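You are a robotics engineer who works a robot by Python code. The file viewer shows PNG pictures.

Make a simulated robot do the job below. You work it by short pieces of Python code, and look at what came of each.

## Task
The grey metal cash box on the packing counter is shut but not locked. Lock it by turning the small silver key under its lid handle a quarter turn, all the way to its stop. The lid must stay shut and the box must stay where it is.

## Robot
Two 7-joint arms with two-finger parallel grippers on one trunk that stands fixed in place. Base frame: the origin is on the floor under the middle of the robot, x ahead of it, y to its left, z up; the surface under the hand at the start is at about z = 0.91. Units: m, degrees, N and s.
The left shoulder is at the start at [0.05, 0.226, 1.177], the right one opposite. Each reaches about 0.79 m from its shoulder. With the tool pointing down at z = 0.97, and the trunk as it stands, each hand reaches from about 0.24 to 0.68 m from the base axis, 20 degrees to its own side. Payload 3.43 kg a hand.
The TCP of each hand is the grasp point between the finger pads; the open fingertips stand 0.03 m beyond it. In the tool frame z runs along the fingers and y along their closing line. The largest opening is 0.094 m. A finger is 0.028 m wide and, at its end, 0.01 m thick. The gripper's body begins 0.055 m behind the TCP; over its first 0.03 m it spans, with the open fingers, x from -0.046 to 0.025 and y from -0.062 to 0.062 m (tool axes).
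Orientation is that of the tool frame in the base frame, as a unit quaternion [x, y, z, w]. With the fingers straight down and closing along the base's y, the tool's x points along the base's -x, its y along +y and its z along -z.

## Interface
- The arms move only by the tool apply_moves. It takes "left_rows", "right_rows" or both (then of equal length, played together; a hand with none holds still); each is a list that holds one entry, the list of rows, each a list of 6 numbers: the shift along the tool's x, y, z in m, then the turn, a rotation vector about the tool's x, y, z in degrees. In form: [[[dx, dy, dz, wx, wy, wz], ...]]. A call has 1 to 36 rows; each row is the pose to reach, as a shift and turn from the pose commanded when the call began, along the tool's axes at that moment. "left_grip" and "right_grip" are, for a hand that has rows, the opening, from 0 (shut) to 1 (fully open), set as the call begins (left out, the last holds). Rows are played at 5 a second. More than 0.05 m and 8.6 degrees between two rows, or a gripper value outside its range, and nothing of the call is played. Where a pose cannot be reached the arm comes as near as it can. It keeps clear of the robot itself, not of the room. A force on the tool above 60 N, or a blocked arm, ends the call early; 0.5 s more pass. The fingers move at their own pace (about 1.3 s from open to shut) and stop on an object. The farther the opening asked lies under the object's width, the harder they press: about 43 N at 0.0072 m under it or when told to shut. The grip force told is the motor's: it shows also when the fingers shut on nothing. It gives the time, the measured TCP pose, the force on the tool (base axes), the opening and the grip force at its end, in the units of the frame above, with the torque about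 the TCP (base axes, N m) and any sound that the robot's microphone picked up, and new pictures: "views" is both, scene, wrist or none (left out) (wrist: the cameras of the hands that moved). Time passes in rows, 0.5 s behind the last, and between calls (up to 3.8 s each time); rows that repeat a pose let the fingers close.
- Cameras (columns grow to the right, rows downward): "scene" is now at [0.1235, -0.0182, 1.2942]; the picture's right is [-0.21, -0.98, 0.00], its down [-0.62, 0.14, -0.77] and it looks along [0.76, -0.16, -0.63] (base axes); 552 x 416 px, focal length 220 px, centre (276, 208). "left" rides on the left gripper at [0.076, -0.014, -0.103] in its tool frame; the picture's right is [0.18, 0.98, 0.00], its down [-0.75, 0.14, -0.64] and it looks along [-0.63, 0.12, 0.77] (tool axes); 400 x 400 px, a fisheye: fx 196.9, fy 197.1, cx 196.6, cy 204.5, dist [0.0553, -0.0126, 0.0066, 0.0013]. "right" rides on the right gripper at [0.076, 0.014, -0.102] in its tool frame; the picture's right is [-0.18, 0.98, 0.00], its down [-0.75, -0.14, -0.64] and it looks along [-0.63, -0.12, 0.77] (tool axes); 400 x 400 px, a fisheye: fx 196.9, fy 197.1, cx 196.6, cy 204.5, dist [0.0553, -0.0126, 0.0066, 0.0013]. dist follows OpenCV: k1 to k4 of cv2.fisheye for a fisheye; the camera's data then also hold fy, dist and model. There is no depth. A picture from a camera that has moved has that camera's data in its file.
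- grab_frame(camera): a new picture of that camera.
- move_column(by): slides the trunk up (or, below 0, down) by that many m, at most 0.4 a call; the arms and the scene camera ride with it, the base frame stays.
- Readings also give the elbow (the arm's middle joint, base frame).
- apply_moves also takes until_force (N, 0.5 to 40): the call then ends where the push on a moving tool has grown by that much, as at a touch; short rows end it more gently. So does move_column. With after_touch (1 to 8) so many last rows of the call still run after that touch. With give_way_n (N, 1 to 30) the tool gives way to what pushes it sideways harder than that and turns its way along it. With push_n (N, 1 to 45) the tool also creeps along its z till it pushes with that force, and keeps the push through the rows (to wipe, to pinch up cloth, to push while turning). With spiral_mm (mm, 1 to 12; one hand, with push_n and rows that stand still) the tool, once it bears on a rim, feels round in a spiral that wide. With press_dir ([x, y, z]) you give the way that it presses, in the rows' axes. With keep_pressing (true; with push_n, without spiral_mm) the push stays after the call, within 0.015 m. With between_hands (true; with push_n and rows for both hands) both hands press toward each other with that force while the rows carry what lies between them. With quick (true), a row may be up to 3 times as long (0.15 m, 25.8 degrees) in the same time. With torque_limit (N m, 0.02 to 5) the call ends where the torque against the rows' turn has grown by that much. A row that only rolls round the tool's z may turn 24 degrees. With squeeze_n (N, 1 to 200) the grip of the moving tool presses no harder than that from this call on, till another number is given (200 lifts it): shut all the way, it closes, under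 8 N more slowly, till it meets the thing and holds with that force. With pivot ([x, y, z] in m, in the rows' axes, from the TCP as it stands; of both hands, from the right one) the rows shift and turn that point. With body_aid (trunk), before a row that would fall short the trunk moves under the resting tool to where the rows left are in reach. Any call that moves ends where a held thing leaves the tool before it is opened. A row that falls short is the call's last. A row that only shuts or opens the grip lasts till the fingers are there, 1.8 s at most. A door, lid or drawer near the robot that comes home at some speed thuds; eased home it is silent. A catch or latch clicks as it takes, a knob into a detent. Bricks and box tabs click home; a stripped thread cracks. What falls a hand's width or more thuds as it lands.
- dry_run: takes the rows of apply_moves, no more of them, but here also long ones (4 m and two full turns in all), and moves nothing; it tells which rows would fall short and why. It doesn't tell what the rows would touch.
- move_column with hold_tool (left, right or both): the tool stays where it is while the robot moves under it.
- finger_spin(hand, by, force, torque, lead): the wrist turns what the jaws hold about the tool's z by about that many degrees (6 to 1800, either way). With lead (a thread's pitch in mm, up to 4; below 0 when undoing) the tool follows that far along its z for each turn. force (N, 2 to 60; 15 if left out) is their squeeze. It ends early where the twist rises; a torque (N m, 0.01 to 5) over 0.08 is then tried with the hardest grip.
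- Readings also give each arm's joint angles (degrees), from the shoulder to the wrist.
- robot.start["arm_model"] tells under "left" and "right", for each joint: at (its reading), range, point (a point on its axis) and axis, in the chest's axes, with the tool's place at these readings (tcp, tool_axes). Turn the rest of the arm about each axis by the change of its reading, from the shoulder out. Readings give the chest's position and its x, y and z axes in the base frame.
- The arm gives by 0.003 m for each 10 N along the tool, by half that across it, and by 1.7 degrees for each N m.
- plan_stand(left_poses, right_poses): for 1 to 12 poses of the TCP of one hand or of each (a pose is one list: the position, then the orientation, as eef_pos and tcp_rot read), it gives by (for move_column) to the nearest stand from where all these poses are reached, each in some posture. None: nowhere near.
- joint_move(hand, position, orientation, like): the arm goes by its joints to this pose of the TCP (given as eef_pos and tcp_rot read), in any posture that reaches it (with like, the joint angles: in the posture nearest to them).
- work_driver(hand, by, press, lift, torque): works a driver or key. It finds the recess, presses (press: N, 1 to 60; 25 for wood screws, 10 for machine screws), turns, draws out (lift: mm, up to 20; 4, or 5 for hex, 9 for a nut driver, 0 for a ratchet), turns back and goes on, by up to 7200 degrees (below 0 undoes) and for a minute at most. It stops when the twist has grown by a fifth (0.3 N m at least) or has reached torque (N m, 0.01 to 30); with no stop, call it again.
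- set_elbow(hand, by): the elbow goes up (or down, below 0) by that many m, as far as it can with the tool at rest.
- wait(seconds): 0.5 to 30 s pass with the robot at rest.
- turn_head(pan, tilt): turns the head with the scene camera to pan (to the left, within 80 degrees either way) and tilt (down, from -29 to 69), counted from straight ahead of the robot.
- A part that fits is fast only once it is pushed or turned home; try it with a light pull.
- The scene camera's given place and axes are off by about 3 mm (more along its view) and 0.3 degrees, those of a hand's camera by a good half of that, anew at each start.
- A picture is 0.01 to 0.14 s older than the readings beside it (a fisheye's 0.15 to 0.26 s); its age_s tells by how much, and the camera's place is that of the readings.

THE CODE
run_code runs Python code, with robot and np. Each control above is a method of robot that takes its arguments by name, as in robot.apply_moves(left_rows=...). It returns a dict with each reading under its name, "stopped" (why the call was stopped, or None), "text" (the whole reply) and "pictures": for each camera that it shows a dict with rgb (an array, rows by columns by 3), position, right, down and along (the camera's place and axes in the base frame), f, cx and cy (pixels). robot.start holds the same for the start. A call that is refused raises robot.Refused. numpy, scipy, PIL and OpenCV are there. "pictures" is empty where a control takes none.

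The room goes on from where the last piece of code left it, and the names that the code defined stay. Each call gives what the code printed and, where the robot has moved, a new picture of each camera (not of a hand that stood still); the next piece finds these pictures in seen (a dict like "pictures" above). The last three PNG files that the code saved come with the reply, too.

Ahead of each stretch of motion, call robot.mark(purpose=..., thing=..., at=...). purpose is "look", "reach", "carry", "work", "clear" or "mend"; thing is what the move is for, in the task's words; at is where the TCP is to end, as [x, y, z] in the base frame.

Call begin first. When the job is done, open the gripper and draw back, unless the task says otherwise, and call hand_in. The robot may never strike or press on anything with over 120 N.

Request:
begin()

```text
The code runs in /workdir/runs/start0.
time: 0.0
left_eef_pos: [0.4419, 0.0134, 1.14]
left_tcp_rot: [0.0, 1.0, 0.0, 0.001]
left_ft_force: [-0.5, 0.2, 0.1]
left_torque: [0.0, -0.05, 0.0]
left_width: 0.0939
left_finger_force: 0.0
left_joint angles: [104.7, 14.1, -81.0, 84.1, -76.8, 103.6, -107.3]
left_elbow: [0.3401, 0.2784, 1.2568]
right_eef_pos: [0.376, -0.3631, 1.1542]
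right_tcp_rot: [0.0, 1.0, 0.0, 0.0]
right_ft_force: [-1.4, -0.9, 0.2]
right_torque: [0.0, 0.0, 0.0]
right_width: 0.094
right_finger_force: 0.1
right_joint angles: [-9.4, 126.9, 17.5, 106.1, -53.6, 85.1, -156.6]
right_elbow: [0.1006, -0.4636, 1.3579]
trunk travel left (down, up): [-0.205, 0.062]
chest position: [0.0001, 0.0002, 1.1764]
chest axes: [[1.0, 0.0, 0.0], [0.0, 1.0, 0.0], [0.0, 0.0, 1.0]]
head pan, tilt: [-12.3, 39.4]
at 0 s; pictures: scene, right, left
```

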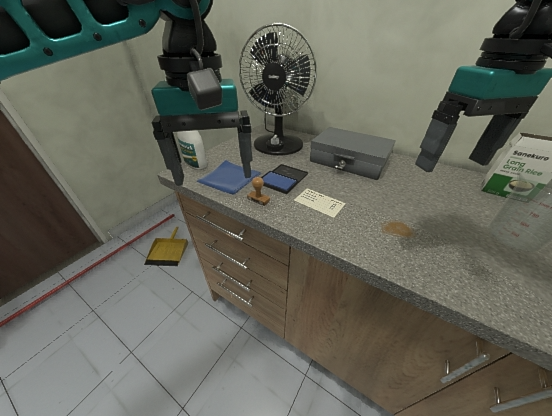

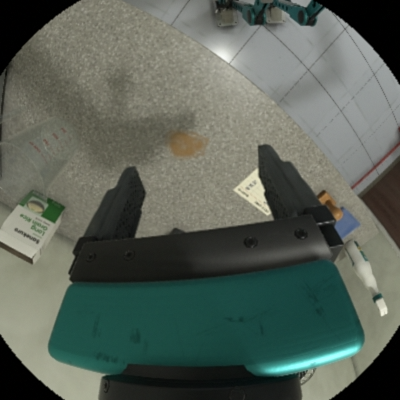

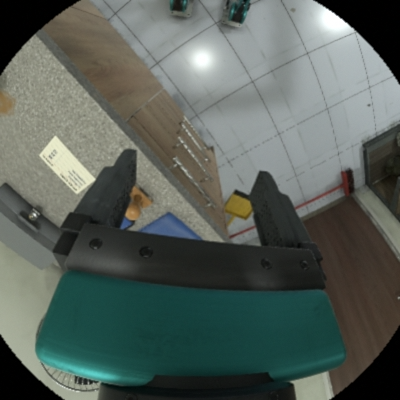

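```python
from PIL import Image
import cv2
print(robot.start.keys())
P=robot.start['pictures']
for k,v in P.items():
    print(k,{a:(b if a!='rgb' else b.shape) for a,b in v.items()})
print(robot.start['arm_model'])
def crop(p,box,s,name):
    im=Image.fromarray(p['rgb']).crop(box); im=im.resize((im.width*s,im.height*s),Image.BICUBIC); im.save(name)
crop(P['scene'],(295,115,405,195),9,'a.png')
crop(P['left'],(0,165,90,285),8,'b.png')
crop(P['scene'],(0,0,552,416),2,'c.png')
```

```text
dict_keys(['stopped', 'text', 'time', 'left_eef_pos', 'left_tcp_rot', 'left_ft_force', 'left_torque', 'left_width', 'left_finger_force', 'left_joint angles', 'left_elbow', 'right_eef_pos', 'right_tcp_rot', 'right_ft_force', 'right_torque', 'right_width', 'right_finger_force', 'right_joint angles', 'right_elbow', 'trunk travel left (down, up)', 'chest position', 'chest axes', 'head pan, tilt', 'pictures', 'arm_model'])
scene {'position': array([ 0.1235, -0.0182,  1.2942]), 'right': array([-0.2131, -0.977 ,  0.    ]), 'down': array([-0.62  ,  0.1352, -0.7728]), 'along': array([ 0.7551, -0.1647, -0.6346]), 'f': 219.9, 'cx': 276.0, 'cy': 208.0, 'age_s': 0.115, 'rgb': (416, 552, 3)}
right {'position': array([ 0.3005, -0.3488,  1.2559]), 'right': array([1.837e-01, 9.830e-01, 2.000e-04]), 'down': array([ 0.7534, -0.1409,  0.6423]), 'along': array([ 0.6314, -0.1179, -0.7665]), 'f': 196.9, 'cx': 196.6, 'cy': 204.5, 'fy': 197.1, 'dist': array([ 0.0553, -0.0126,  0.0066,  0.0013]), 'model': 'fisheye', 'age_s': 0.192, 'rgb': (400, 400, 3)}
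left {'position': array([ 3.6600e-01, -4.0000e-04,  1.2441e+00]), 'right': array([-1.851e-01,  9.828e-01, -1.000e-04]), 'down': array([0.7535, 0.1419, 0.642 ]), 'along': array([ 0.6309,  0.1187, -0.7667]), 'f': 196.9, 'cx': 196.6, 'cy': 204.5, 'fy': 197.1, 'dist': array([ 0.0553, -0.0126,  0.0066,  0.0013]), 'model': 'fisheye', 'age_s': 0.226, 'rgb': (400, 400, 3)}
{'left': {'at': [104.71, 14.11, -81.04, 84.14, -76.84, 103.62, -107.26], 'range': [[-66.0, 170.0], [-23.0, 147.0], [-147.0, 147.0], [2.0, 144.0], [-164.0, 164.0], [-115.0, 115.0], [-172.0, 172.0]], 'point': [[0.05, 0.1612, 0.0], [0.05, 0.2256, 0.0], [0.1355, 0.2478, 0.0224], [0.3389, 0.2805, 0.079], [0.3842, 0.2, 0.1057], [0.4418, 0.0144, 0.1528], [0.4419, 0.0145, 0.0978]], 'axis': [[0.0, -1.0, 0.0], [-0.2538, 0.0, 0.9672], [-0.9381, -0.2437, -0.2462], [0.2874, -0.151, -0.9458], [-0.2881, 0.9281, -0.2357], [0.9549, 0.297, 0.0021], [-0.002, -0.0004, 1.0]], 'slides': [False, False, False, False, False, False, False], 'tcp': [0.4422, 0.0145, -0.0372], 'tool_axes': [[-1.0, -0.0003, -0.002], [-0.0003, 1.0, 0.0004], [0.002, 0.0004, -1.0]]}, 'right': {'at': [-9.42, 126.87, 17.54, 106.09, -53.58, 85.09, -156.63], 'range': [[-66.0, 170.0], [-23.0, 147.0], [-147.0, 147.0], [2.0, 144.0], [-164.0, 164.0], [-115.0, 115.0], [-172.0, 172.0]], 'point': [[0.05, -0.1612, 0.0], [0.05, -0.2256, 0.0], [0.0589, -0.2985, 0.0539], [0.0994, -0.4651, 0.1814], [0.1928, -0.4422, 0.1852], [0.3756, -0.3632, 0.1682], [0.3756, -0.3632, 0.1132]], 'axis': [[0.0, -1.0, 0.0], [-0.9865, 0.0, 0.1636], [0.0982, -0.8, 0.5919], [-0.1724, 0.5721, 0.8019], [0.9145, 0.3954, -0.0854], [-0.3968, 0.9179, 0.0002], [0.0, 0.0002, -1.0]], 'slides': [False, False, False, False, False, False, False], 'tcp': [0.3756, -0.3632, -0.0218], 'tool_axes': [[-1.0, -0.0001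, 0.0], [-0.0001, 1.0, 0.0002], [0.0, 0.0002, -1.0]]}}
at 0 s; pictures: a.png, b.png, c.png
```

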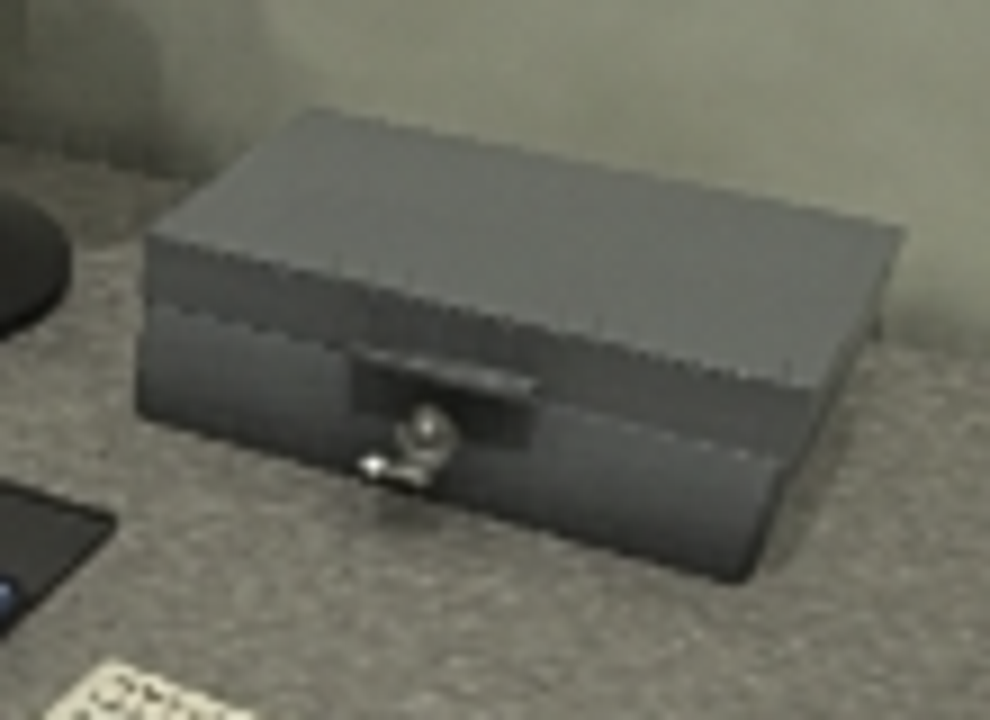

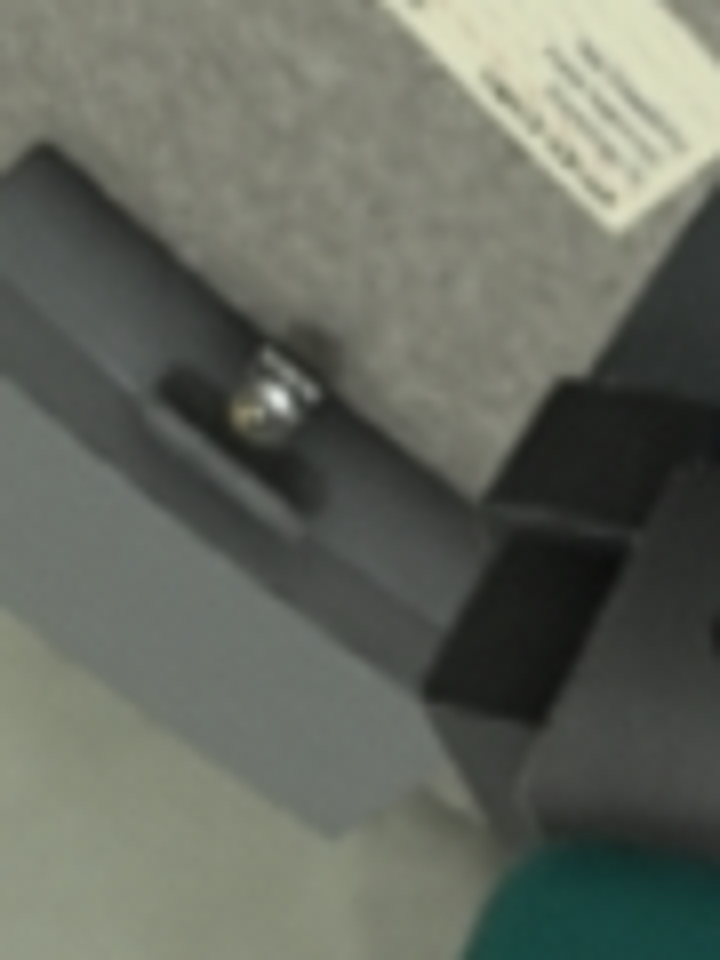

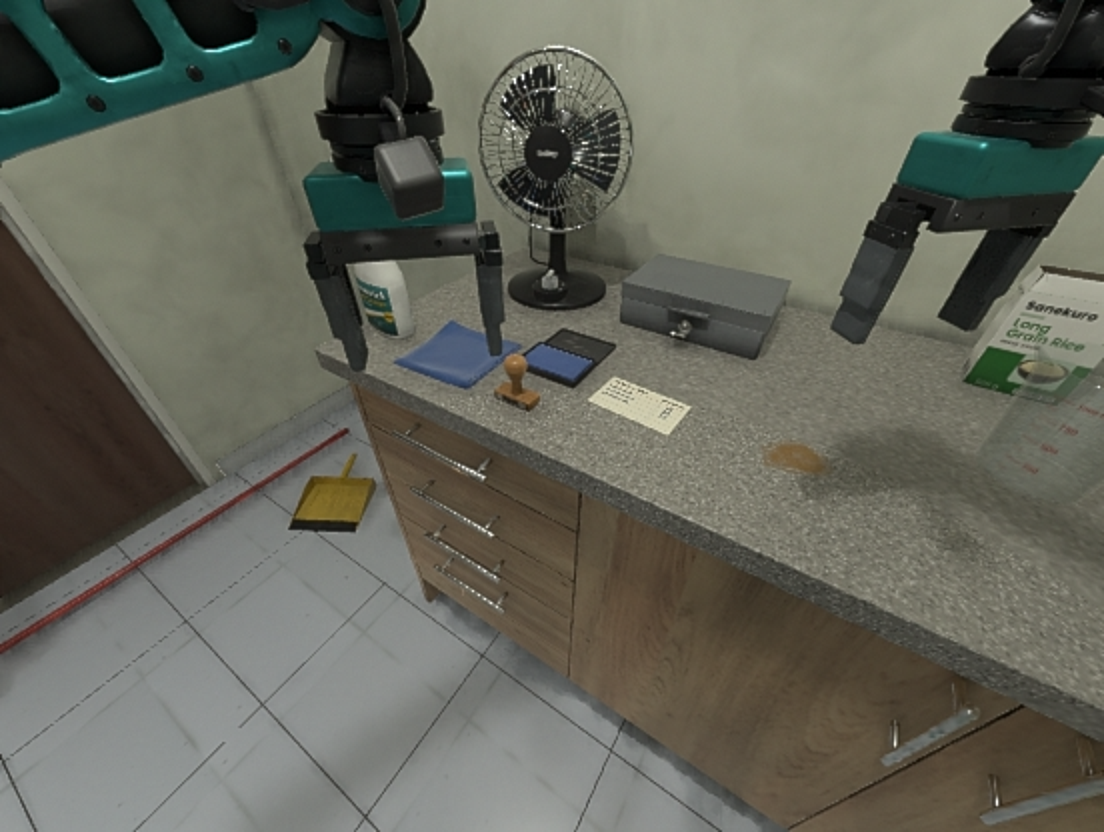

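```python
from scipy.spatial.transform import Rotation as Rot
def ray(p,u,v):
    if p.get('model')=='fisheye':
        K=np.array([[p['f'],0,p['cx']],[0,p['fy'],p['cy']],[0,0,1]])
        xd=(u-p['cx'])/p['f']; yd=(v-p['cy'])/p['fy']; td=np.hypot(xd,yd); t=td; k=p['dist']
        for _ in range(20):
            t=td/(1+k[0]*t**2+k[1]*t**4+k[2]*t**6+k[3]*t**8)
        d=np.array([np.sin(t)*xd/max(td,1e-9),np.sin(t)*yd/max(td,1e-9),np.cos(t)])
    else:
        d=np.array([(u-p['cx'])/p['f'],(v-p['cy'])/p['f'],1])
    w=d[0]*p['right']+d[1]*p['down']+d[2]*p['along']
    return np.array(p['position']),w/np.linalg.norm(w)
def proj(p,X):
    d=np.array(X)-p['position']; x,y,z=d@p['right'],d@p['down'],d@p['along']
    if p.get('model')=='fisheye':
        r=np.hypot(x,y); t=np.arctan2(r,z); k=p['dist']; td=t*(1+k[0]*t**2+k[1]*t**4+k[2]*t**6+k[3]*t**8)
        return np.array([p['cx']+p['f']*td*x/r,p['cy']+p['fy']*td*y/r])
    return np.array([p['cx']+p['f']*x/z,p['cy']+p['f']*y/z])
def onz(p,u,v,z):
    o,d=ray(p,u,v); return o+d*(z-o[2])/d[2]
def tri(*rs):
    A=np.zeros((3,3));b=np.zeros(3)
    for o,d in rs:
        M=np.eye(3)-np.outer(d,d);A+=M;b+=M@o
    X=np.linalg.solve(A,b)
    return X,[np.linalg.norm(np.cross(X-o,d)) for o,d in rs]
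def avg(cam,n=8):
    fr=[robot.grab_frame(camera=cam)['pictures'][cam] for _ in range(n)]
    p=dict(fr[-1]); p['rgb']=np.clip(np.mean([f['rgb'].astype(float) for f in fr],0)+.5,0,255).astype(np.uint8); return p
S0=avg('scene');L0=avg('left');R0=avg('right')
crop(S0,(295,115,405,195),9,'a.png')
crop(L0,(0,165,90,285),8,'b.png')
crop(S0,(325,145,360,180),24,'c.png')
np.set_printoptions(precision=4,suppress=True)
s=lambda x,y:(295+x/9-.5,115+y/9-.5)
l=lambda x,y:(x/8-.5,165+y/8-.5)
print('BR',tri(ray(S0,*s(742,585)),ray(L0,*l(45,140))))
print('key',tri(ray(S0,*s(398,470)),ray(L0,*l(292,372))))
print('card',tri(ray(S0,*s(112,658)),ray(L0,*l(618,232))))
print('hL',tri(ray(S0,*s(355,352)),ray(L0,*l(303,532))))
print('hR',tri(ray(S0,*s(535,388)),ray(L0,*l(148,412))))
for q in [(140,412),(742,585)]: print(onz(S0,*s(*q),.91))
```

```text
BR (array([ 0.661 , -0.4782,  0.9062]), [np.float64(0.0013862736362942913), np.float64(0.0013862736362942726)])
key (array([ 0.7212, -0.364 ,  0.9338]), [np.float64(0.0005195974333856648), np.float64(0.0005195974333858359)])
card (array([ 0.6643, -0.2357,  0.9051]), [np.float64(3.904845464030368e-05), np.float64(3.9048454640347636e-05)])
hL (array([ 0.7755, -0.3672,  0.9563]), [np.float64(0.0013466008047416545), np.float64(0.0013466008047416415)])
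hR (array([ 0.7298, -0.4183,  0.957 ]), [np.float64(0.0004101963613858428), np.float64(0.00041019636138573654)])
[ 0.8284 -0.3024  0.91  ]
[ 0.6538 -0.4716  0.91  ]
at 0 s; pictures: a.png, b.png, c.png
```

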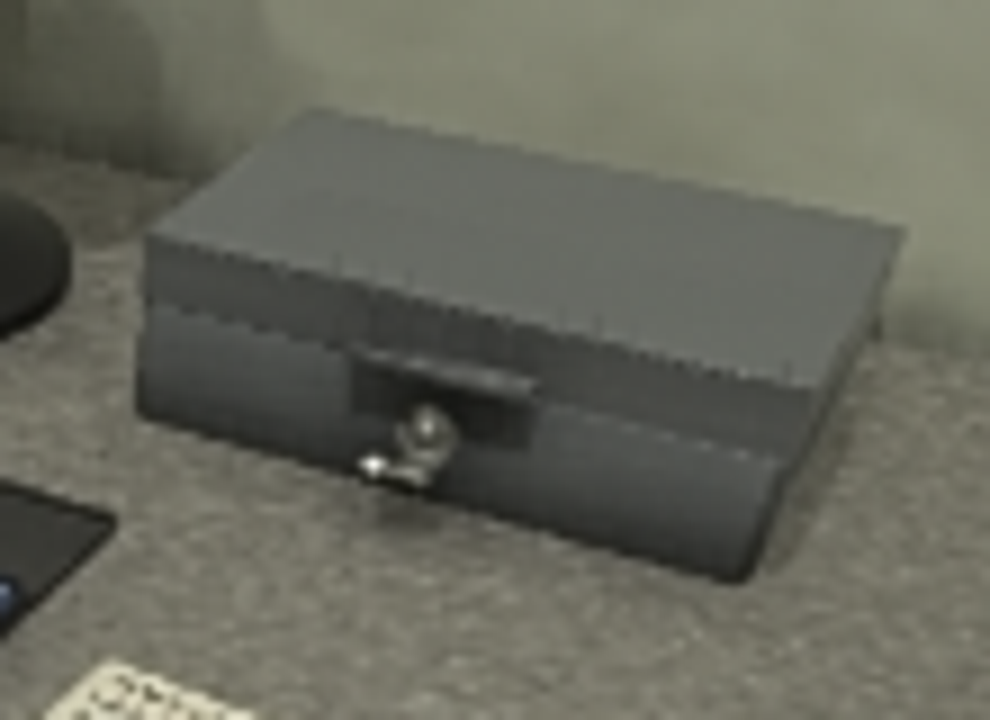

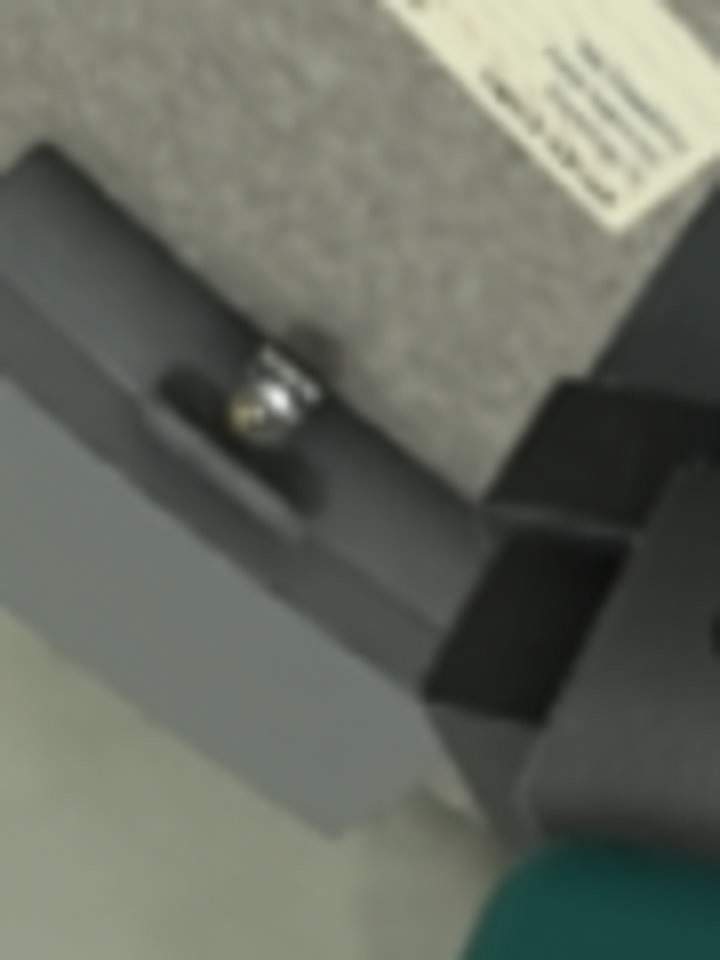

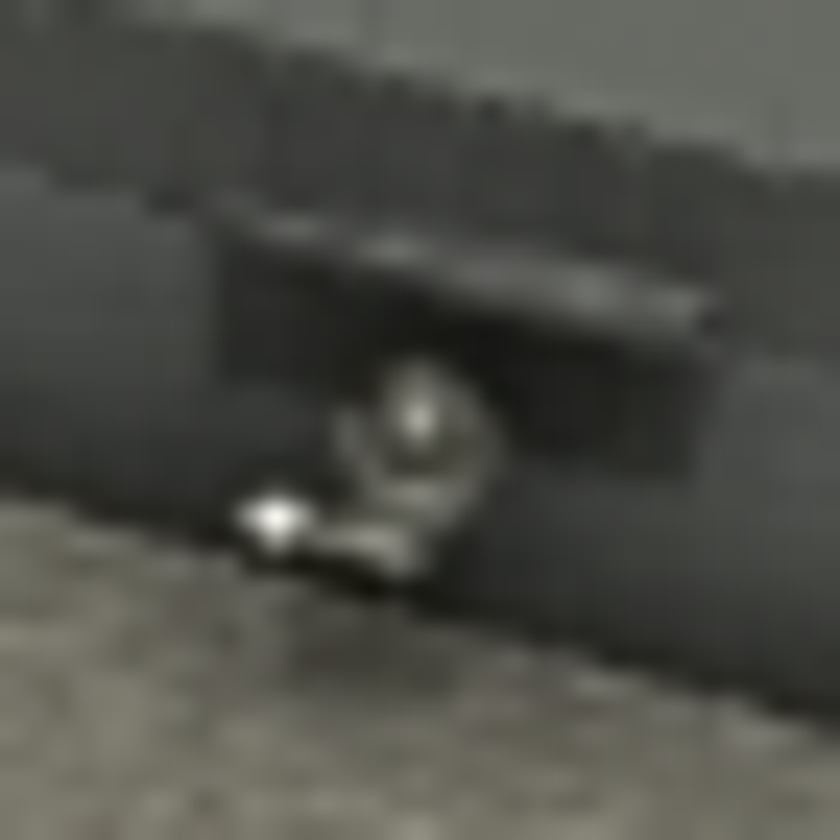

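```python
from scipy.optimize import least_squares
zc=0.906
BL=onz(S0,*s(138,412),zc);BR=onz(S0,*s(742,585),zc);print(BL,BR,np.linalg.norm(BL-BR))
e=(BL-BR)/np.linalg.norm(BL-BR); n=np.array([e[1],-e[0],0]); up=np.array([0,0,1.]); print(e,n,np.degrees(np.arctan2(n[1],n[0])))
def onplane(p,u,v,X0,N):
    o,d=ray(p,u,v); return o+d*((X0-o)@N)/(d@N)
for q in [(147,236),(812,390),(428,440),(150,300),(785,462)]: print(q,onplane(S0,*s(*q),BR,n))
for nm,q in dict(stamp=(258,201),pad=(308,173),pad2=(287,193),jug=(520,245),rice=(500,195),edge1=(290,236),edge2=(550,352),fan=(279,146)).items(): print(nm,onz(S0,*q,zc))
AM=robot.start['arm_model']['right']
def fk(q,chest=np.array([0,0,1.1764])):
    R=np.eye(3);t=np.zeros(3);pts=[]
    for i in range(7):
        a=np.array(AM['axis'][i]);a=a/np.linalg.norm(a);p=np.array(AM['point'][i])
        pts.append(R@p+t+chest)
        Ri=Rot.from_rotvec(a*np.radians(q[i]-AM['at'][i])).as_matrix()
        t=R@(p-Ri@p)+t;R=R@Ri
    return R@np.array(AM['tcp'])+t+chest,R@np.array(AM['tool_axes']).T,pts
rng=np.array(AM['range'])
def ik(p,R,q0,chest=np.array([0,0,1.1764]),w=2e-5):
    def f(q):
        a,b,_=fk(q,chest); return np.r_[a-p,0.2*Rot.from_matrix(b@R.T).as_rotvec(),w*(q-q0)]
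    r=least_squares(f,np.clip(q0,rng[:,0]+1,rng[:,1]-1),bounds=(rng[:,0],rng[:,1])); return r.x,np.linalg.norm(r.fun[:6])
def toolR(beta,n):
    b=np.radians(beta);z=n*np.cos(b)-up*np.sin(b);x=up*np.cos(b)+n*np.sin(b);return np.c_[x,np.cross(z,x),z]
key=np.array([0.7212,-0.364,0.9338])+0.008*n
q0=np.array(robot.start['right_joint angles'])
for beta in (20,30,40):
    R=toolR(beta,n)
    for back in (0.10,0.022):
        q,er=ik(key-back*R[:,2],R,np.array([60,40,17,60,0,0,20.]));print(beta,back,q.round(0),round(er,4),fk(q)[2][3])
        q,er=ik(key-back*R[:,2],R,q0+np.array([0,0,0,0,0,0,200]));print(beta,back,q.round(0),round(er,4),fk(q)[2][3])
        q,er=ik(key-back*R[:,2],R,q0);print(beta,back,q.round(0),round(er,4),fk(q)[2][3])
```

```text
[ 0.8359 -0.3045  0.906 ] [ 0.6593 -0.4763  0.906 ] 0.24642536336954748
[0.7169 0.6972 0.    ] [ 0.6972 -0.7169  0.    ] -45.79812829286781
(147, 236) [ 0.839  -0.3016  0.9815]
(812, 390) [ 0.6585 -0.4771  0.9843]
(428, 440) [ 0.7484 -0.3897  0.9287]
(150, 300) [ 0.836  -0.3045  0.9557]
(785, 462) [ 0.659  -0.4766  0.9566]
stamp [ 0.6277 -0.0749  0.906 ]
pad [ 0.7478 -0.2674  0.906 ]
pad2 [ 0.6484 -0.1668  0.906 ]
jug [ 0.3339 -0.6406  0.906 ]
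rice [ 0.5023 -0.7881  0.906 ]
edge1 [ 0.4744 -0.1293  0.906 ]
edge2 [ 0.1519 -0.4584  0.906 ]
fan [ 0.9871 -0.2196  0.906 ]
20 0.1 [ 42. -23.  25.  71. 103.  46.  45.] 0.0 [ 0.2534 -0.1146  0.9789]
20 0.1 [ -66.  147.   36.   93. -143.   62.  127.] 0.0759 [ 0.2952 -0.3813  1.2679]
20 0.1 [ -65.  147.   21.   98. -164.   56. -172.] 0.1722 [ 0.2923 -0.3852  1.2688]
20 0.022 [ 64. -21.  67.  47.  57.  26.  65.] 0.0 [ 0.3132 -0.1321  1.0551]
20 0.022 [ -66.  147.   29.   84. -143.   48.  127.] 0.1006 [ 0.2946 -0.3831  1.2662]
20 0.022 [ -66.  147.   16.   86. -164.   41. -172.] 0.1766 [ 0.2933 -0.3864  1.2638]
30 0.1 [ 49. -23.  29.  70. 112.  55.  34.] 0.0 [ 0.2762 -0.1157  1.0047]
30 0.1 [ -66.  147.   39.   88. -132.   59.  118.] 0.0589 [ 0.2953 -0.3805  1.2687]
30 0.1 [ -60.  147.   17.   97. -164.   43. -172.] 0.1662 [ 0.2838 -0.3861  1.2873]
30 0.022 [ 73. -21.  81.  46.  62.  28.  48.] 0.0 [ 0.3282 -0.1342  1.093 ]
30 0.022 [ -66.  147.   30.   80. -132.   44.  118.] 0.09 [ 0.2948 -0.3826  1.2665]
30 0.022 [ -66.  147.   16.   83. -164.   31. -172.] 0.1681 [ 0.2933 -0.3866  1.2637]
40 0.1 [ 59. -23.  38.  65. 113.  62.  26.] 0.0 [ 0.3025 -0.1182  1.0444]
40 0.1 [ -66.  147.   43.   82. -119.   56.  106.] 0.0482 [ 0.2955 -0.3798  1.2696]
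40 0.1 [ -57.  147.   14.   93. -164.   28. -172.] 0.1619 [ 0.276  -0.387   1.3012]
40 0.022 [ 79. -17.  89.  41.  66.  36.  38.] 0.0 [ 0.3405 -0.1542  1.1198]
40 0.022 [ -66.  147.   32.   77. -118.   41.  107.] 0.0835 [ 0.2949 -0.3823  1.2669]
40 0.022 [ -66.  147.   15.   79. -164.   20. -172.] 0.1616 [ 0.2932 -0.3868  1.2636]
at 0 s; pictures: none, as the robot has not moved
```

```python
def sols(p,R,chest=np.array([0,0,1.1764]),j2s=(-15,0,15,30,50,70,90,110,130)):
    out=[];rs=np.random.RandomState(0)
    for j2 in j2s:
        got=[]
        for k in range(8):
            idx=[0,2,3,4,5,6]
            x0=rng[idx,0]+rs.rand(6)*(rng[idx,1]-rng[idx,0])
            def f(x):
                q=np.insert(x,1,j2);a,b,_=fk(q,chest); return np.r_[a-p,0.2*Rot.from_matrix(b@R.T).as_rotvec()]
            r=least_squares(f,x0,bounds=(rng[idx,0],rng[idx,1]),max_nfev=40)
            q=np.insert(r.x,1,j2)
            if np.linalg.norm(r.fun)<1e-3 and not any(np.abs(q-g).max()<5 for g in got): got.append(q)
        out+=got
    return out
R=toolR(35,n)
for back in (0.09,0.022):
    print('back',back)
    for q in sols(key-back*R[:,2],R): print(q.round(0),fk(q)[2][3],fk(q)[2][5])
```

```text
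back 0.09
[ 51. -15.  20.  66. 123.  64.  35.] [ 0.2909 -0.1536  1.0047] [ 0.5669 -0.2053  1.0944]
[ 49.   0.  -4.  66. 143.  76.  46.] [ 0.2915 -0.2241  0.991 ] [ 0.5669 -0.2053  1.0944]
[  49.    0.   -4.   66.  -37.  -76. -134.] [ 0.2915 -0.2241  0.991 ] [ 0.5668 -0.2053  1.0944]
[  53.   15.  -30.   66.  -15.  -83. -119.] [ 0.2979 -0.2945  1.0135] [ 0.5668 -0.2053  1.0944]
[  78.   30.  -85.   66. -154.   80.   89.] [ 0.3177 -0.3602  1.1226] [ 0.5668 -0.2053  1.0944]
[ 78.  30. -85.  66.  26. -80. -91.] [ 0.3177 -0.3602  1.1224] [ 0.5668 -0.2053  1.0944]
[ 84.  30. -95.  66.  32. -78. -86.] [ 0.3213 -0.3602  1.1448] [ 0.5669 -0.2053  1.0944]
back 0.022
[ 91. -15. 130.  44.  -0.  23.  71.] [ 0.3477 -0.1618  1.1708] [ 0.6057 -0.2453  1.0554]
[ 64. -15.  50.  44.  99.  44.  39.] [ 0.3231 -0.1618  1.0578] [ 0.6057 -0.2453  1.0554]
[ 56.   0.   5.  44. 136.  60.  49.] [ 0.3133 -0.2274  1.0235] [ 0.6057 -0.2453  1.0554]
[  56.    0.    5.   44.  -44.  -60. -131.] [ 0.3133 -0.2274  1.0235] [ 0.6057 -0.2453  1.0554]
[  95.   15. -145.   44. -110.   50.  101.] [ 0.3467 -0.2931  1.1876] [ 0.6057 -0.2453  1.0554]
[  60.   15.  -35.   44.  -11.  -68. -115.] [ 0.3152 -0.293   1.0428] [ 0.6057 -0.2453  1.0554]
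at 0 s; pictures: none, as the robot has not moved
```

```python
from PIL import ImageDraw
def overlay(p,box,sc,segs,name,pts=[],gamma=1.0):
    a=(255*(p['rgb']/255.)**gamma).astype(np.uint8)
    im=Image.fromarray(a).crop(box); im=im.resize((im.width*sc,im.height*sc),Image.BICUBIC);d=ImageDraw.Draw(im)
    T=lambda X:tuple((proj(p,X)+.5-np.array(box[:2]))*sc)
    for A,B,c in segs:
        d.line([T(A+(B-A)*t) for t in np.linspace(0,1,12)],fill=c,width=1)
    for X,c in pts:
        u,v=T(X);d.ellipse([u-3,v-3,u+3,v+3],outline=c)
    im.save(name)
def boxsegs(o,R,lo,hi,c):
    import itertools
    V={k:o+R@np.array([(lo,hi)[k[i]][i] for i in range(3)]) for k in itertools.product((0,1),repeat=3)}
    return [(V[a],V[b],c) for a in V for b in V if a<b and sum(x!=y for x,y in zip(a,b))==1]
st=robot.start
for h,box,nm,sc in (('right',(402,0,552,180),'a.png',6),('left',(130,0,280,190),'b.png',6)):
    o=np.array(st[h+'_eef_pos']);Rr=Rot.from_quat(st[h+'_tcp_rot']).as_matrix()
    overlay(S0,box,sc,boxsegs(o,Rr,(-.046,-.062,-.085),(.025,.062,-.055),'red')+boxsegs(o,Rr,(-.014,.047,-.055),(.014,.057,.03),'yellow')+boxsegs(o,Rr,(-.014,-.057,-.055),(.014,-.047,.03),'yellow'),nm,gamma=.6)
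```

```text
at 0 s; pictures: a.png, b.png
```

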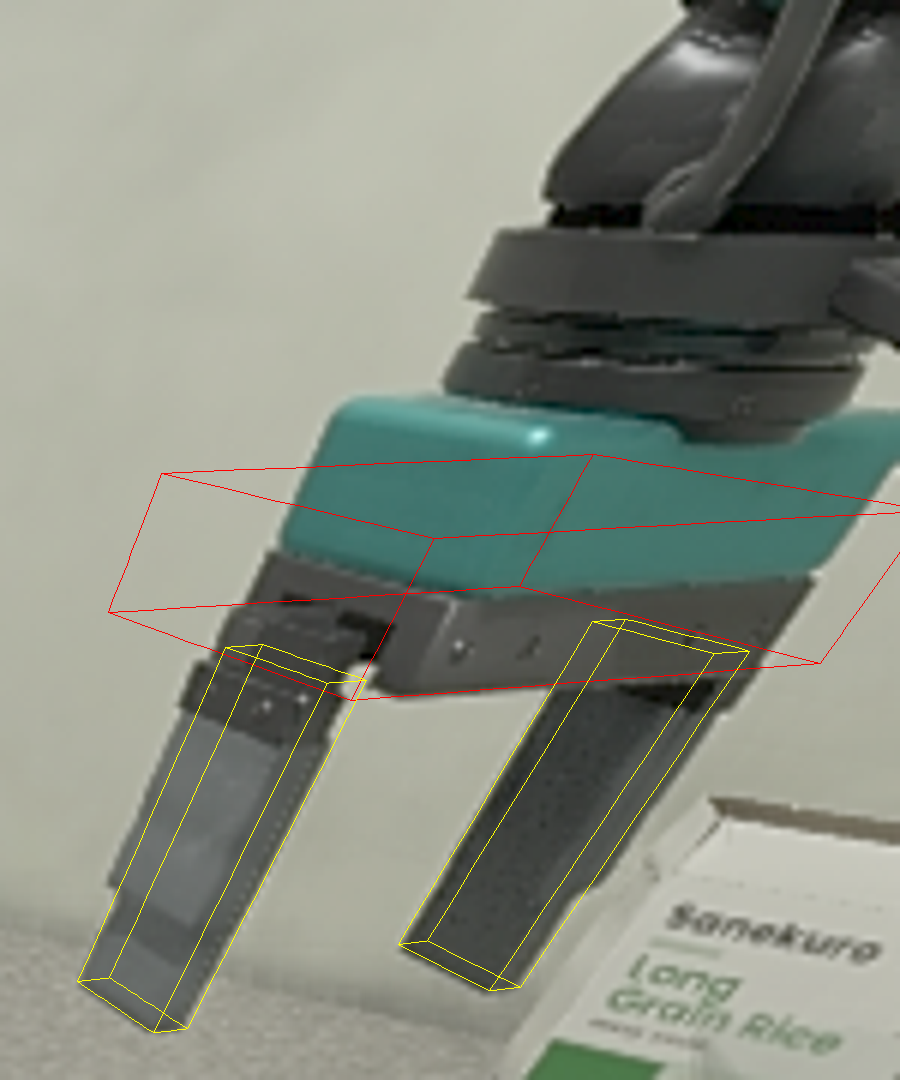

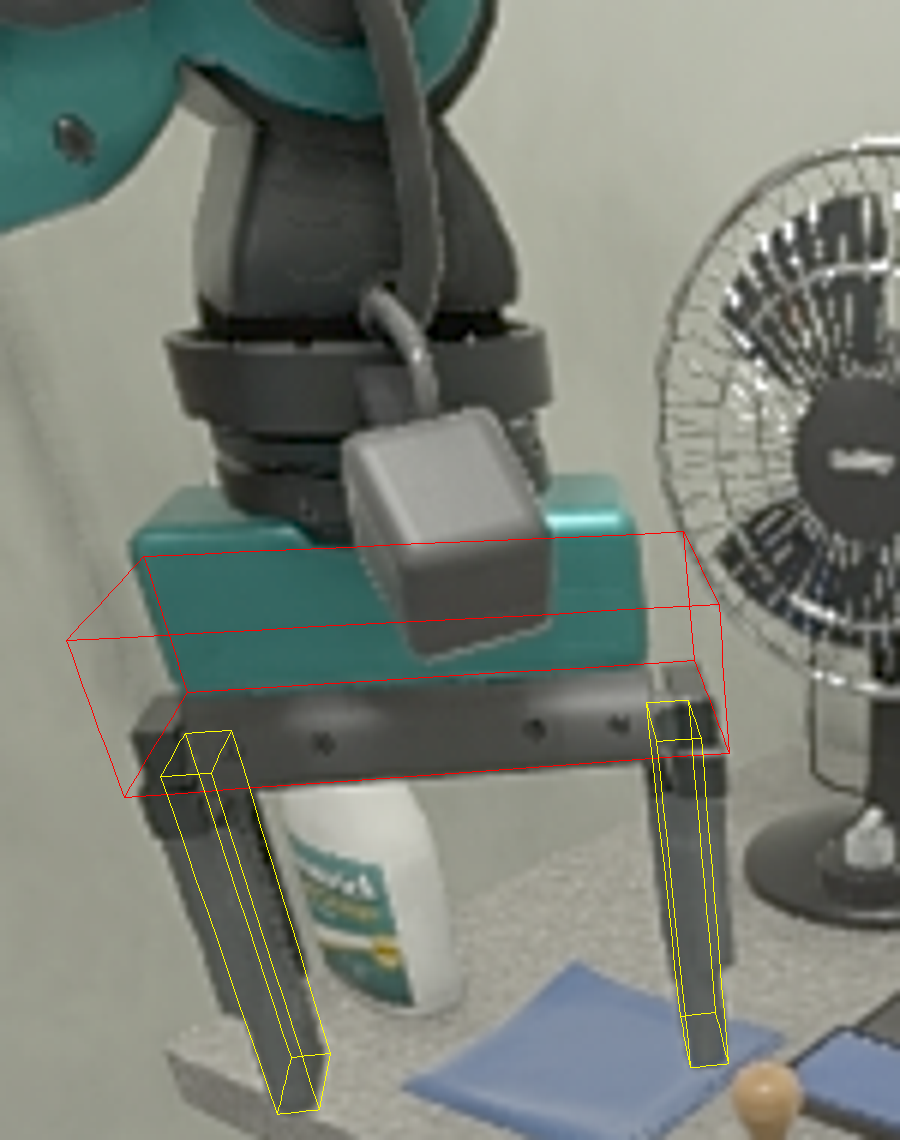

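```python
def TR(beta,rho,nn=None):
    return toolR(beta,n if nn is None else nn)@Rot.from_euler('z',rho,degrees=True).as_matrix()
def ik3(p,R,j3,qs,chest=np.array([0,0,1.1764])):
    idx=[0,1,3,4,5,6]
    def f(x):
        q=np.insert(x,2,j3);a,b,_=fk(q,chest); return np.r_[a-p,0.2*Rot.from_matrix(b@R.T).as_rotvec()]
    r=least_squares(f,np.array(qs,float)[idx]);return np.insert(r.x,2,j3),np.linalg.norm(r.fun)
for j3 in (-80,-100,-120,-135):
    for beta,back in ((32,.13),(27,.06),(27,.022),(38,.022)):
        R=TR(beta,-90);q,er=ik3(key-back*R[:,2],R,j3,[85,25,-100,60,-140,70,0]);print(j3,beta,back,q.round(0),round(er,4),fk(q)[2][3])
R1=TR(32,-90);W1=key-.13*R1[:,2]
q1,_=ik3(W1,R1,-115,[85,25,-100,60,-140,70,0])
for t in np.linspace(0,1,11):
    a,b,pp=fk(q0+(q1-q0)*t);print(round(t,1),a,b[:,2].round(2),b[:,0].round(2),pp[3].round(2),pp[5].round(2))
def rows_to(p0,R0_,poses):
    return [[list(map(float,np.r_[R0_.T@(p-p0),Rot.from_matrix(R0_.T@R).as_rotvec(degrees=True)])) for p,R in poses]]
def interp(pa,Ra,pb,Rb,N,ease=False):
    rv=Rot.from_matrix(Ra.T@Rb).as_rotvec();out=[]
    for i in range(1,N+1):
        t=i/N
        if ease:t=.5*t+.5*(3*t*t-2*t**3)
        out.append((pa+(pb-pa)*t,Ra@Rot.from_rotvec(rv*t).as_matrix()))
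    return out
pc=np.array(st['right_eef_pos']);Rc=Rot.from_quat(st['right_tcp_rot']).as_matrix()
print(Rot.from_matrix(Rc.T@R1).as_rotvec(degrees=True))
print(robot.dry_run(right_rows=rows_to(pc,Rc,interp(pc,Rc,W1,R1,22)))['text'])
```

```text
-80 32 0.13 [  75.   31.  -80.   76. -161.   89.    1.] 0.0 [ 0.3126 -0.3654  1.1115]
-80 27 0.06 [  71.   28.  -80.   60. -169.   76.    1.] 0.0 [ 0.3148 -0.3484  1.0897]
-80 27 0.022 [  71.   24.  -80.   47. -169.   67.   -0.] 0.0 [ 0.3219 -0.3292  1.0868]
-80 38 0.022 [  75.   23.  -80.   42. -154.   66.  -10.] 0.0 [ 0.3287 -0.326   1.106 ]
-100 32 0.13 [  88.   31. -100.   76. -148.   85.   10.] 0.0 [ 0.3201 -0.3654  1.1613]
-100 27 0.06 [  81.   28. -100.   60. -156.   73.   10.] 0.0 [ 0.3246 -0.3485  1.1294]
-100 27 0.022 [  79.   24. -100.   47. -155.   64.    7.] 0.0 [ 0.3302 -0.3292  1.1176]
-100 38 0.022 [  82.   23. -100.   42. -139.   62.   -4.] 0.0 [ 0.3343 -0.3261  1.134 ]
-120 32 0.13 [  99.   27. -120.   76. -135.   78.   19.] 0.0 [ 0.3259 -0.3497  1.211 ]
-120 27 0.06 [  90.   24. -120.   60. -143.   69.   18.] 0.0 [ 0.3338 -0.3355  1.1682]
-120 27 0.022 [  86.   21. -120.   47. -142.   60.   15.] 0.0 [ 0.3384 -0.3189  1.1474]
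-120 38 0.022 [  89.   21. -120.   42. -125.   57.    1.] 0.0 [ 0.3401 -0.3169  1.1609]
-135 32 0.13 [ 107.   22. -135.   76. -125.   71.   25.] 0.0 [ 0.3288 -0.3257  1.2469]
-135 27 0.06 [  97.   20. -135.   60. -133.   64.   24.] 0.0 [ 0.3399 -0.3166  1.1952]
-135 27 0.022 [  91.   18. -135.   47. -131.   56.   20.] 0.0 [ 0.344  -0.3043  1.1675]
-135 38 0.022 [  93.   18. -135.   42. -113.   52.    5.] 0.0 [ 0.3442 -0.3039  1.1789]
0.0 [ 0.3755 -0.3634  1.1546] [-0. -0. -1.] [-1.  0.  0.] [ 0.1  -0.47  1.36] [ 0.38 -0.36  1.34]
0.1 [ 0.3708 -0.4392  1.1307] [ 0.07  0.02 -1.  ] [-0.89  0.46 -0.05] [ 0.07 -0.5   1.32] [ 0.36 -0.44  1.32]
0.2 [ 0.365  -0.4899  1.0838] [ 0.1   0.05 -0.99] [-0.63  0.78 -0.02] [ 0.05 -0.52  1.27] [ 0.35 -0.5   1.27]
0.3 [ 0.3682 -0.5108  1.0237] [ 0.1   0.08 -0.99] [-0.32  0.95  0.04] [ 0.06 -0.53  1.21] [ 0.35 -0.53  1.21]
0.4 [ 0.385  -0.5035  0.963 ] [ 0.07  0.09 -0.99] [-0.04  1.    0.09] [ 0.08 -0.53  1.16] [ 0.37 -0.52  1.15]
0.5 [ 0.4145 -0.4748  0.9132] [ 0.05  0.06 -1.  ] [0.18 0.98 0.07] [ 0.11 -0.52  1.13] [ 0.41 -0.49  1.1 ]
0.6 [ 0.4533 -0.4345  0.8818] [ 0.04 -0.02 -1.  ] [ 0.34  0.94 -0.  ] [ 0.16 -0.5   1.11] [ 0.45 -0.43  1.07]
0.7 [ 0.4985 -0.392   0.8728] [ 0.09 -0.15 -0.98] [ 0.46  0.88 -0.1 ] [ 0.21 -0.47  1.11] [ 0.48 -0.36  1.06]
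0.8 [ 0.5481 -0.3535  0.8884] [ 0.21 -0.32 -0.92] [ 0.57  0.81 -0.15] [ 0.26 -0.44  1.12] [ 0.51 -0.29  1.06]
0.9 [ 0.6002 -0.3207  0.9309] [ 0.39 -0.49 -0.78] [ 0.67  0.73 -0.13] [ 0.3  -0.4   1.15] [ 0.53 -0.23  1.08]
1.0 [ 0.6499 -0.2907  1.0027] [ 0.59 -0.61 -0.53] [0.72 0.7  0.  ] [ 0.32 -0.36  1.2 ] [ 0.54 -0.18  1.1 ]
[-27.3471 -67.3446 121.4929]
right hand would fall short: row 20, 21, 22 (row 20: joint 1, 2 at its end (1 is at the shoulder); short by 0.01 m and 3.0 degrees; another posture of the arm reaches the last pose; with body_aid the robot looks for a place from which the rows are in reach)
at 0 s; pictures: scene
```

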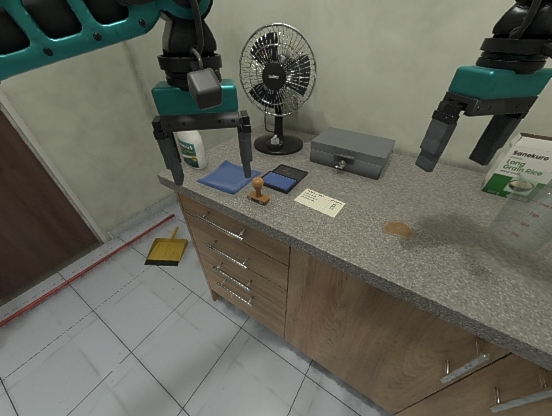

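```python
def show(q1):
    print('q1',q1.round(0))
    for t in np.linspace(0,1,11):
        a,b,pp=fk(q0+(q1-q0)*t);print(round(t,1),a.round(3),b[:,2].round(2),b[:,0].round(2),pp[3].round(2),pp[5].round(2))
R1=TR(35,90);W1=key-.14*R1[:,2]+np.array([0,0,.02])
for j3 in (-30,-70):
    q1,er=ik3(W1,R1,j3,[53,15,-30,66,-15,-83,-29]);print(er);show(q1)
R1=TR(45,-90);W1=np.array([.6,-.28,1.13])
q1,er=ik3(W1,R1,-70,[85,25,-100,60,-140,70,0]);print(er);show(q1)
overlay(S0,(462,120,552,270),6,[],'a.png',gamma=.8)
overlay(R0,(0,100,110,280),5,[],'b.png',gamma=.8)
```

```text
3.764003851531171e-08
q1 [ 54.  14. -30.  77. -15. -95. -32.]
0.0 [ 0.376 -0.363  1.155] [-0. -0. -1.] [-1.  0.  0.] [ 0.1  -0.47  1.36] [ 0.38 -0.36  1.34]
0.1 [ 0.427 -0.364  1.165] [ 0.34  0.33 -0.88] [-0.9   0.39 -0.21] [ 0.08 -0.5   1.31] [ 0.36 -0.43  1.33]
0.2 [ 0.477 -0.382  1.195] [ 0.65  0.5  -0.57] [-0.66  0.74 -0.11] [ 0.07 -0.52  1.26] [ 0.35 -0.48  1.3 ]
0.3 [ 0.517 -0.42   1.226] [ 0.86  0.47 -0.19] [-0.43  0.87  0.23] [ 0.07 -0.53  1.2 ] [ 0.35 -0.51  1.26]
0.4 [ 0.547 -0.469  1.24 ] [0.95 0.28 0.14] [-0.3   0.72  0.63] [ 0.08 -0.53  1.14] [ 0.37 -0.52  1.21]
0.5 [ 0.572 -0.515  1.227] [ 0.95 -0.02  0.31] [-0.29  0.33  0.9 ] [ 0.11 -0.51  1.09] [ 0.39 -0.51  1.17]
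0.6 [ 0.596 -0.539  1.188] [ 0.9  -0.31  0.3 ] [-0.35 -0.13  0.93] [ 0.14 -0.49  1.05] [ 0.43 -0.48  1.13]
0.7 [ 0.622 -0.527  1.134] [ 0.83 -0.53  0.14] [-0.45 -0.5   0.74] [ 0.18 -0.45  1.02] [ 0.46 -0.43  1.11]
0.8 [ 0.645 -0.476  1.082] [ 0.76 -0.64 -0.1 ] [-0.54 -0.72  0.44] [ 0.23 -0.4   1.  ] [ 0.5  -0.35  1.1 ]
0.9 [ 0.656 -0.392  1.046] [ 0.68 -0.64 -0.36] [-0.63 -0.76  0.17] [ 0.27 -0.35  1.  ] [ 0.53 -0.27  1.11]
1.0 [ 0.647 -0.288  1.034] [ 0.57 -0.59 -0.57] [-0.72 -0.7  -0.  ] [ 0.3  -0.29  1.01] [ 0.54 -0.18  1.14]
5.800662338539938e-09
q1 [ 74.  30. -70.  77.  19. -94.  -7.]
0.0 [ 0.376 -0.363  1.155] [-0. -0. -1.] [-1.  0.  0.] [ 0.1  -0.47  1.36] [ 0.38 -0.36  1.34]
0.1 [ 0.42  -0.366  1.162] [ 0.31  0.34 -0.89] [-0.88  0.46 -0.13] [ 0.07 -0.49  1.32] [ 0.36 -0.43  1.33]
0.2 [ 0.467 -0.385  1.184] [ 0.62  0.52 -0.59] [-0.6   0.79  0.07] [ 0.06 -0.52  1.27] [ 0.35 -0.48  1.3 ]
0.3 [ 0.51  -0.422  1.205] [ 0.84  0.49 -0.25] [-0.33  0.81  0.48] [ 0.06 -0.53  1.22] [ 0.35 -0.52  1.25]
0.4 [ 0.548 -0.466  1.207] [0.95 0.3  0.02] [-0.17  0.49  0.85] [ 0.07 -0.53  1.17] [ 0.37 -0.52  1.2 ]
0.5 [ 0.583 -0.499  1.183] [0.99 0.04 0.13] [-0.13 -0.02  0.99] [ 0.1  -0.52  1.13] [ 0.39 -0.51  1.16]
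0.6 [ 0.617 -0.506  1.14 ] [ 0.98 -0.2   0.07] [-0.16 -0.49  0.85] [ 0.14 -0.5   1.1 ] [ 0.43 -0.47  1.13]
0.7 [ 0.647 -0.48   1.091] [ 0.93 -0.36 -0.09] [-0.25 -0.79  0.55] [ 0.19 -0.48  1.08] [ 0.47 -0.41  1.11]
0.8 [ 0.665 -0.425  1.051] [ 0.84 -0.45 -0.3 ] [-0.38 -0.89  0.25] [ 0.23 -0.45  1.07] [ 0.5  -0.34  1.11]
0.9 [ 0.666 -0.356  1.031] [ 0.72 -0.51 -0.47] [-0.55 -0.84  0.06] [ 0.28 -0.41  1.08] [ 0.53 -0.26  1.12]
1.0 [ 0.647 -0.288  1.034] [ 0.57 -0.59 -0.57] [-0.72 -0.7   0.  ] [ 0.31 -0.36  1.11] [ 0.54 -0.18  1.14]
2.9339655247703727e-06
q1 [  88.   35.  -70.   85. -141.  107.  -10.]
0.0 [ 0.376 -0.363  1.155] [-0. -0. -1.] [-1.  0.  0.] [ 0.1  -0.47  1.36] [ 0.38 -0.36  1.34]
0.1 [ 0.37  -0.427  1.147] [ 0.07 -0.   -1.  ] [-0.93  0.37 -0.07] [ 0.07 -0.49  1.32] [ 0.36 -0.43  1.34]
0.2 [ 0.365 -0.474  1.124] [ 0.12  0.   -0.99] [-0.74  0.66 -0.09] [ 0.05 -0.51  1.27] [ 0.34 -0.47  1.31]
0.3 [ 0.368 -0.5    1.09 ] [ 0.14  0.01 -0.99] [-0.51  0.86 -0.06] [ 0.05 -0.53  1.23] [ 0.34 -0.5   1.28]
0.4 [ 0.384 -0.506  1.053] [ 0.14  0.02 -0.99] [-0.27  0.96 -0.02] [ 0.07 -0.53  1.18] [ 0.36 -0.51  1.24]
0.5 [ 0.411 -0.494  1.023] [ 0.14  0.   -0.99] [-0.05  1.   -0.01] [ 0.1  -0.52  1.14] [ 0.39 -0.49  1.21]
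0.6 [ 0.449 -0.466  1.007] [ 0.15 -0.04 -0.99] [ 0.14  0.99 -0.02] [ 0.14 -0.51  1.12] [ 0.42 -0.46  1.19]
0.7 [ 0.492 -0.428  1.008] [ 0.18 -0.12 -0.98] [ 0.31  0.95 -0.06] [ 0.19 -0.49  1.11] [ 0.46 -0.4   1.19]
0.8 [ 0.535 -0.383  1.029] [ 0.25 -0.24 -0.94] [ 0.46  0.88 -0.1 ] [ 0.24 -0.46  1.12] [ 0.49 -0.34  1.21]
0.9 [ 0.573 -0.333  1.07 ] [ 0.36 -0.37 -0.86] [ 0.6   0.79 -0.09] [ 0.28 -0.42  1.14] [ 0.5  -0.26  1.23]
1.0 [ 0.6  -0.28  1.13] [ 0.49 -0.51 -0.71] [0.72 0.7  0.  ] [ 0.31 -0.38  1.17] [ 0.51 -0.18  1.26]
at 0 s; pictures: a.png, b.png
```

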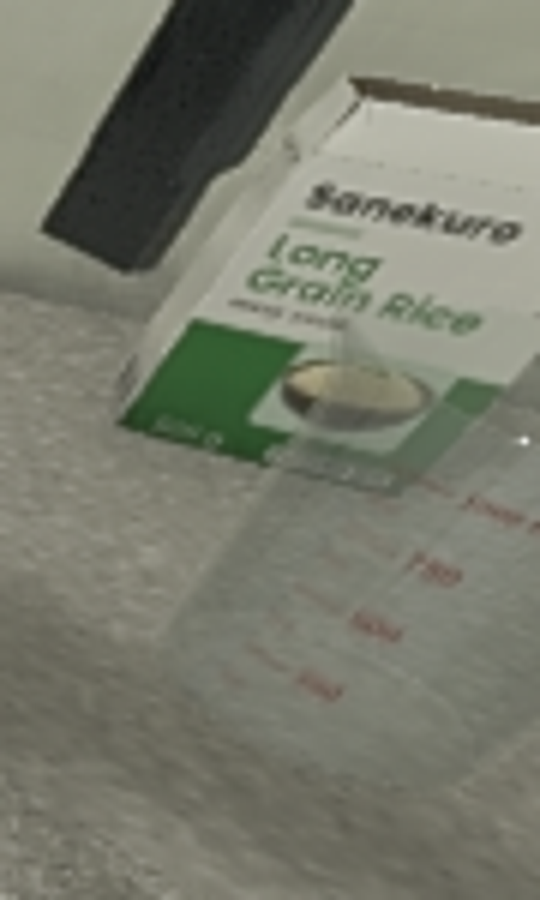

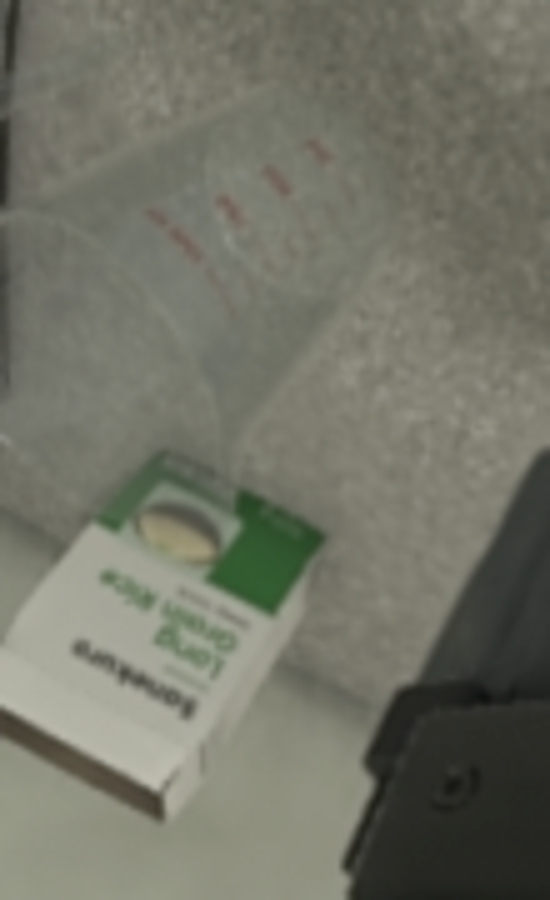

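```python
R1=TR(33,90);W1=key-.125*R1[:,2]+np.array([0,0,.015])
q1,er=ik3(W1,R1,-70,[53,15,-30,66,-15,-83,-29]);print(q1,er,W1)
robot.mark(purpose='reach',thing='small silver key',at=W1.tolist())
r=robot.joint_move(hand='right',position=W1.tolist(),orientation=Rot.from_matrix(R1).as_quat().tolist(),like=q1.tolist())
print(r['text'])
H1=avg('right');S1=avg('scene')
overlay(H1,(0,0,400,400),2,[],'a.png',pts=[(key,'red')])
u,v=proj(H1,key).astype(int)
overlay(H1,(u-50,v-50,u+50,v+50),9,[],'b.png',gamma=.8);print(u,v)
```

```text
[ 71.6002  29.9404 -70.      75.3088  14.962  -91.0346  -6.2697] 1.3942109013686197e-09 [ 0.6537 -0.2946  1.0169]
time: 4.7
left_eef_pos: [0.4419, 0.0133, 1.14]
left_tcp_rot: [0.0, 1.0, 0.0, 0.001]
left_ft_force: [0.0, -0.2, -0.1]
left_torque: [-0.03, 0.0, -0.02]
left_width: 0.0939
left_finger_force: 0.0
left_joint angles: [104.7, 14.1, -81.0, 84.1, -76.8, 103.6, -107.3]
left_elbow: [0.3375, 0.2793, 1.2578]
right_eef_pos: [0.6539, -0.2946, 1.0163]
right_tcp_rot: [-0.331, 0.815, -0.441, 0.18]
right_ft_force: [0.3, -0.1, 0.5]
right_torque: [0.02, 0.01, 0.0]
right_width: 0.094
right_finger_force: 0.1
right_joint angles: [70.2, 29.5, -67.5, 75.3, 13.4, -91.2, -7.5]
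right_elbow: [0.3119, -0.3564, 1.0909]
trunk travel left (down, up): [-0.205, 0.062]
chest position: [0.0002, 0.0002, 1.1764]
chest axes: [[1.0, 0.0, -0.0001], [0.0, 1.0, 0.0001], [0.0001, -0.0001, 1.0]]
head pan, tilt: [-12.3, 39.4]
205 127
at 5 s; pictures: scene, right, a.png, b.png
```

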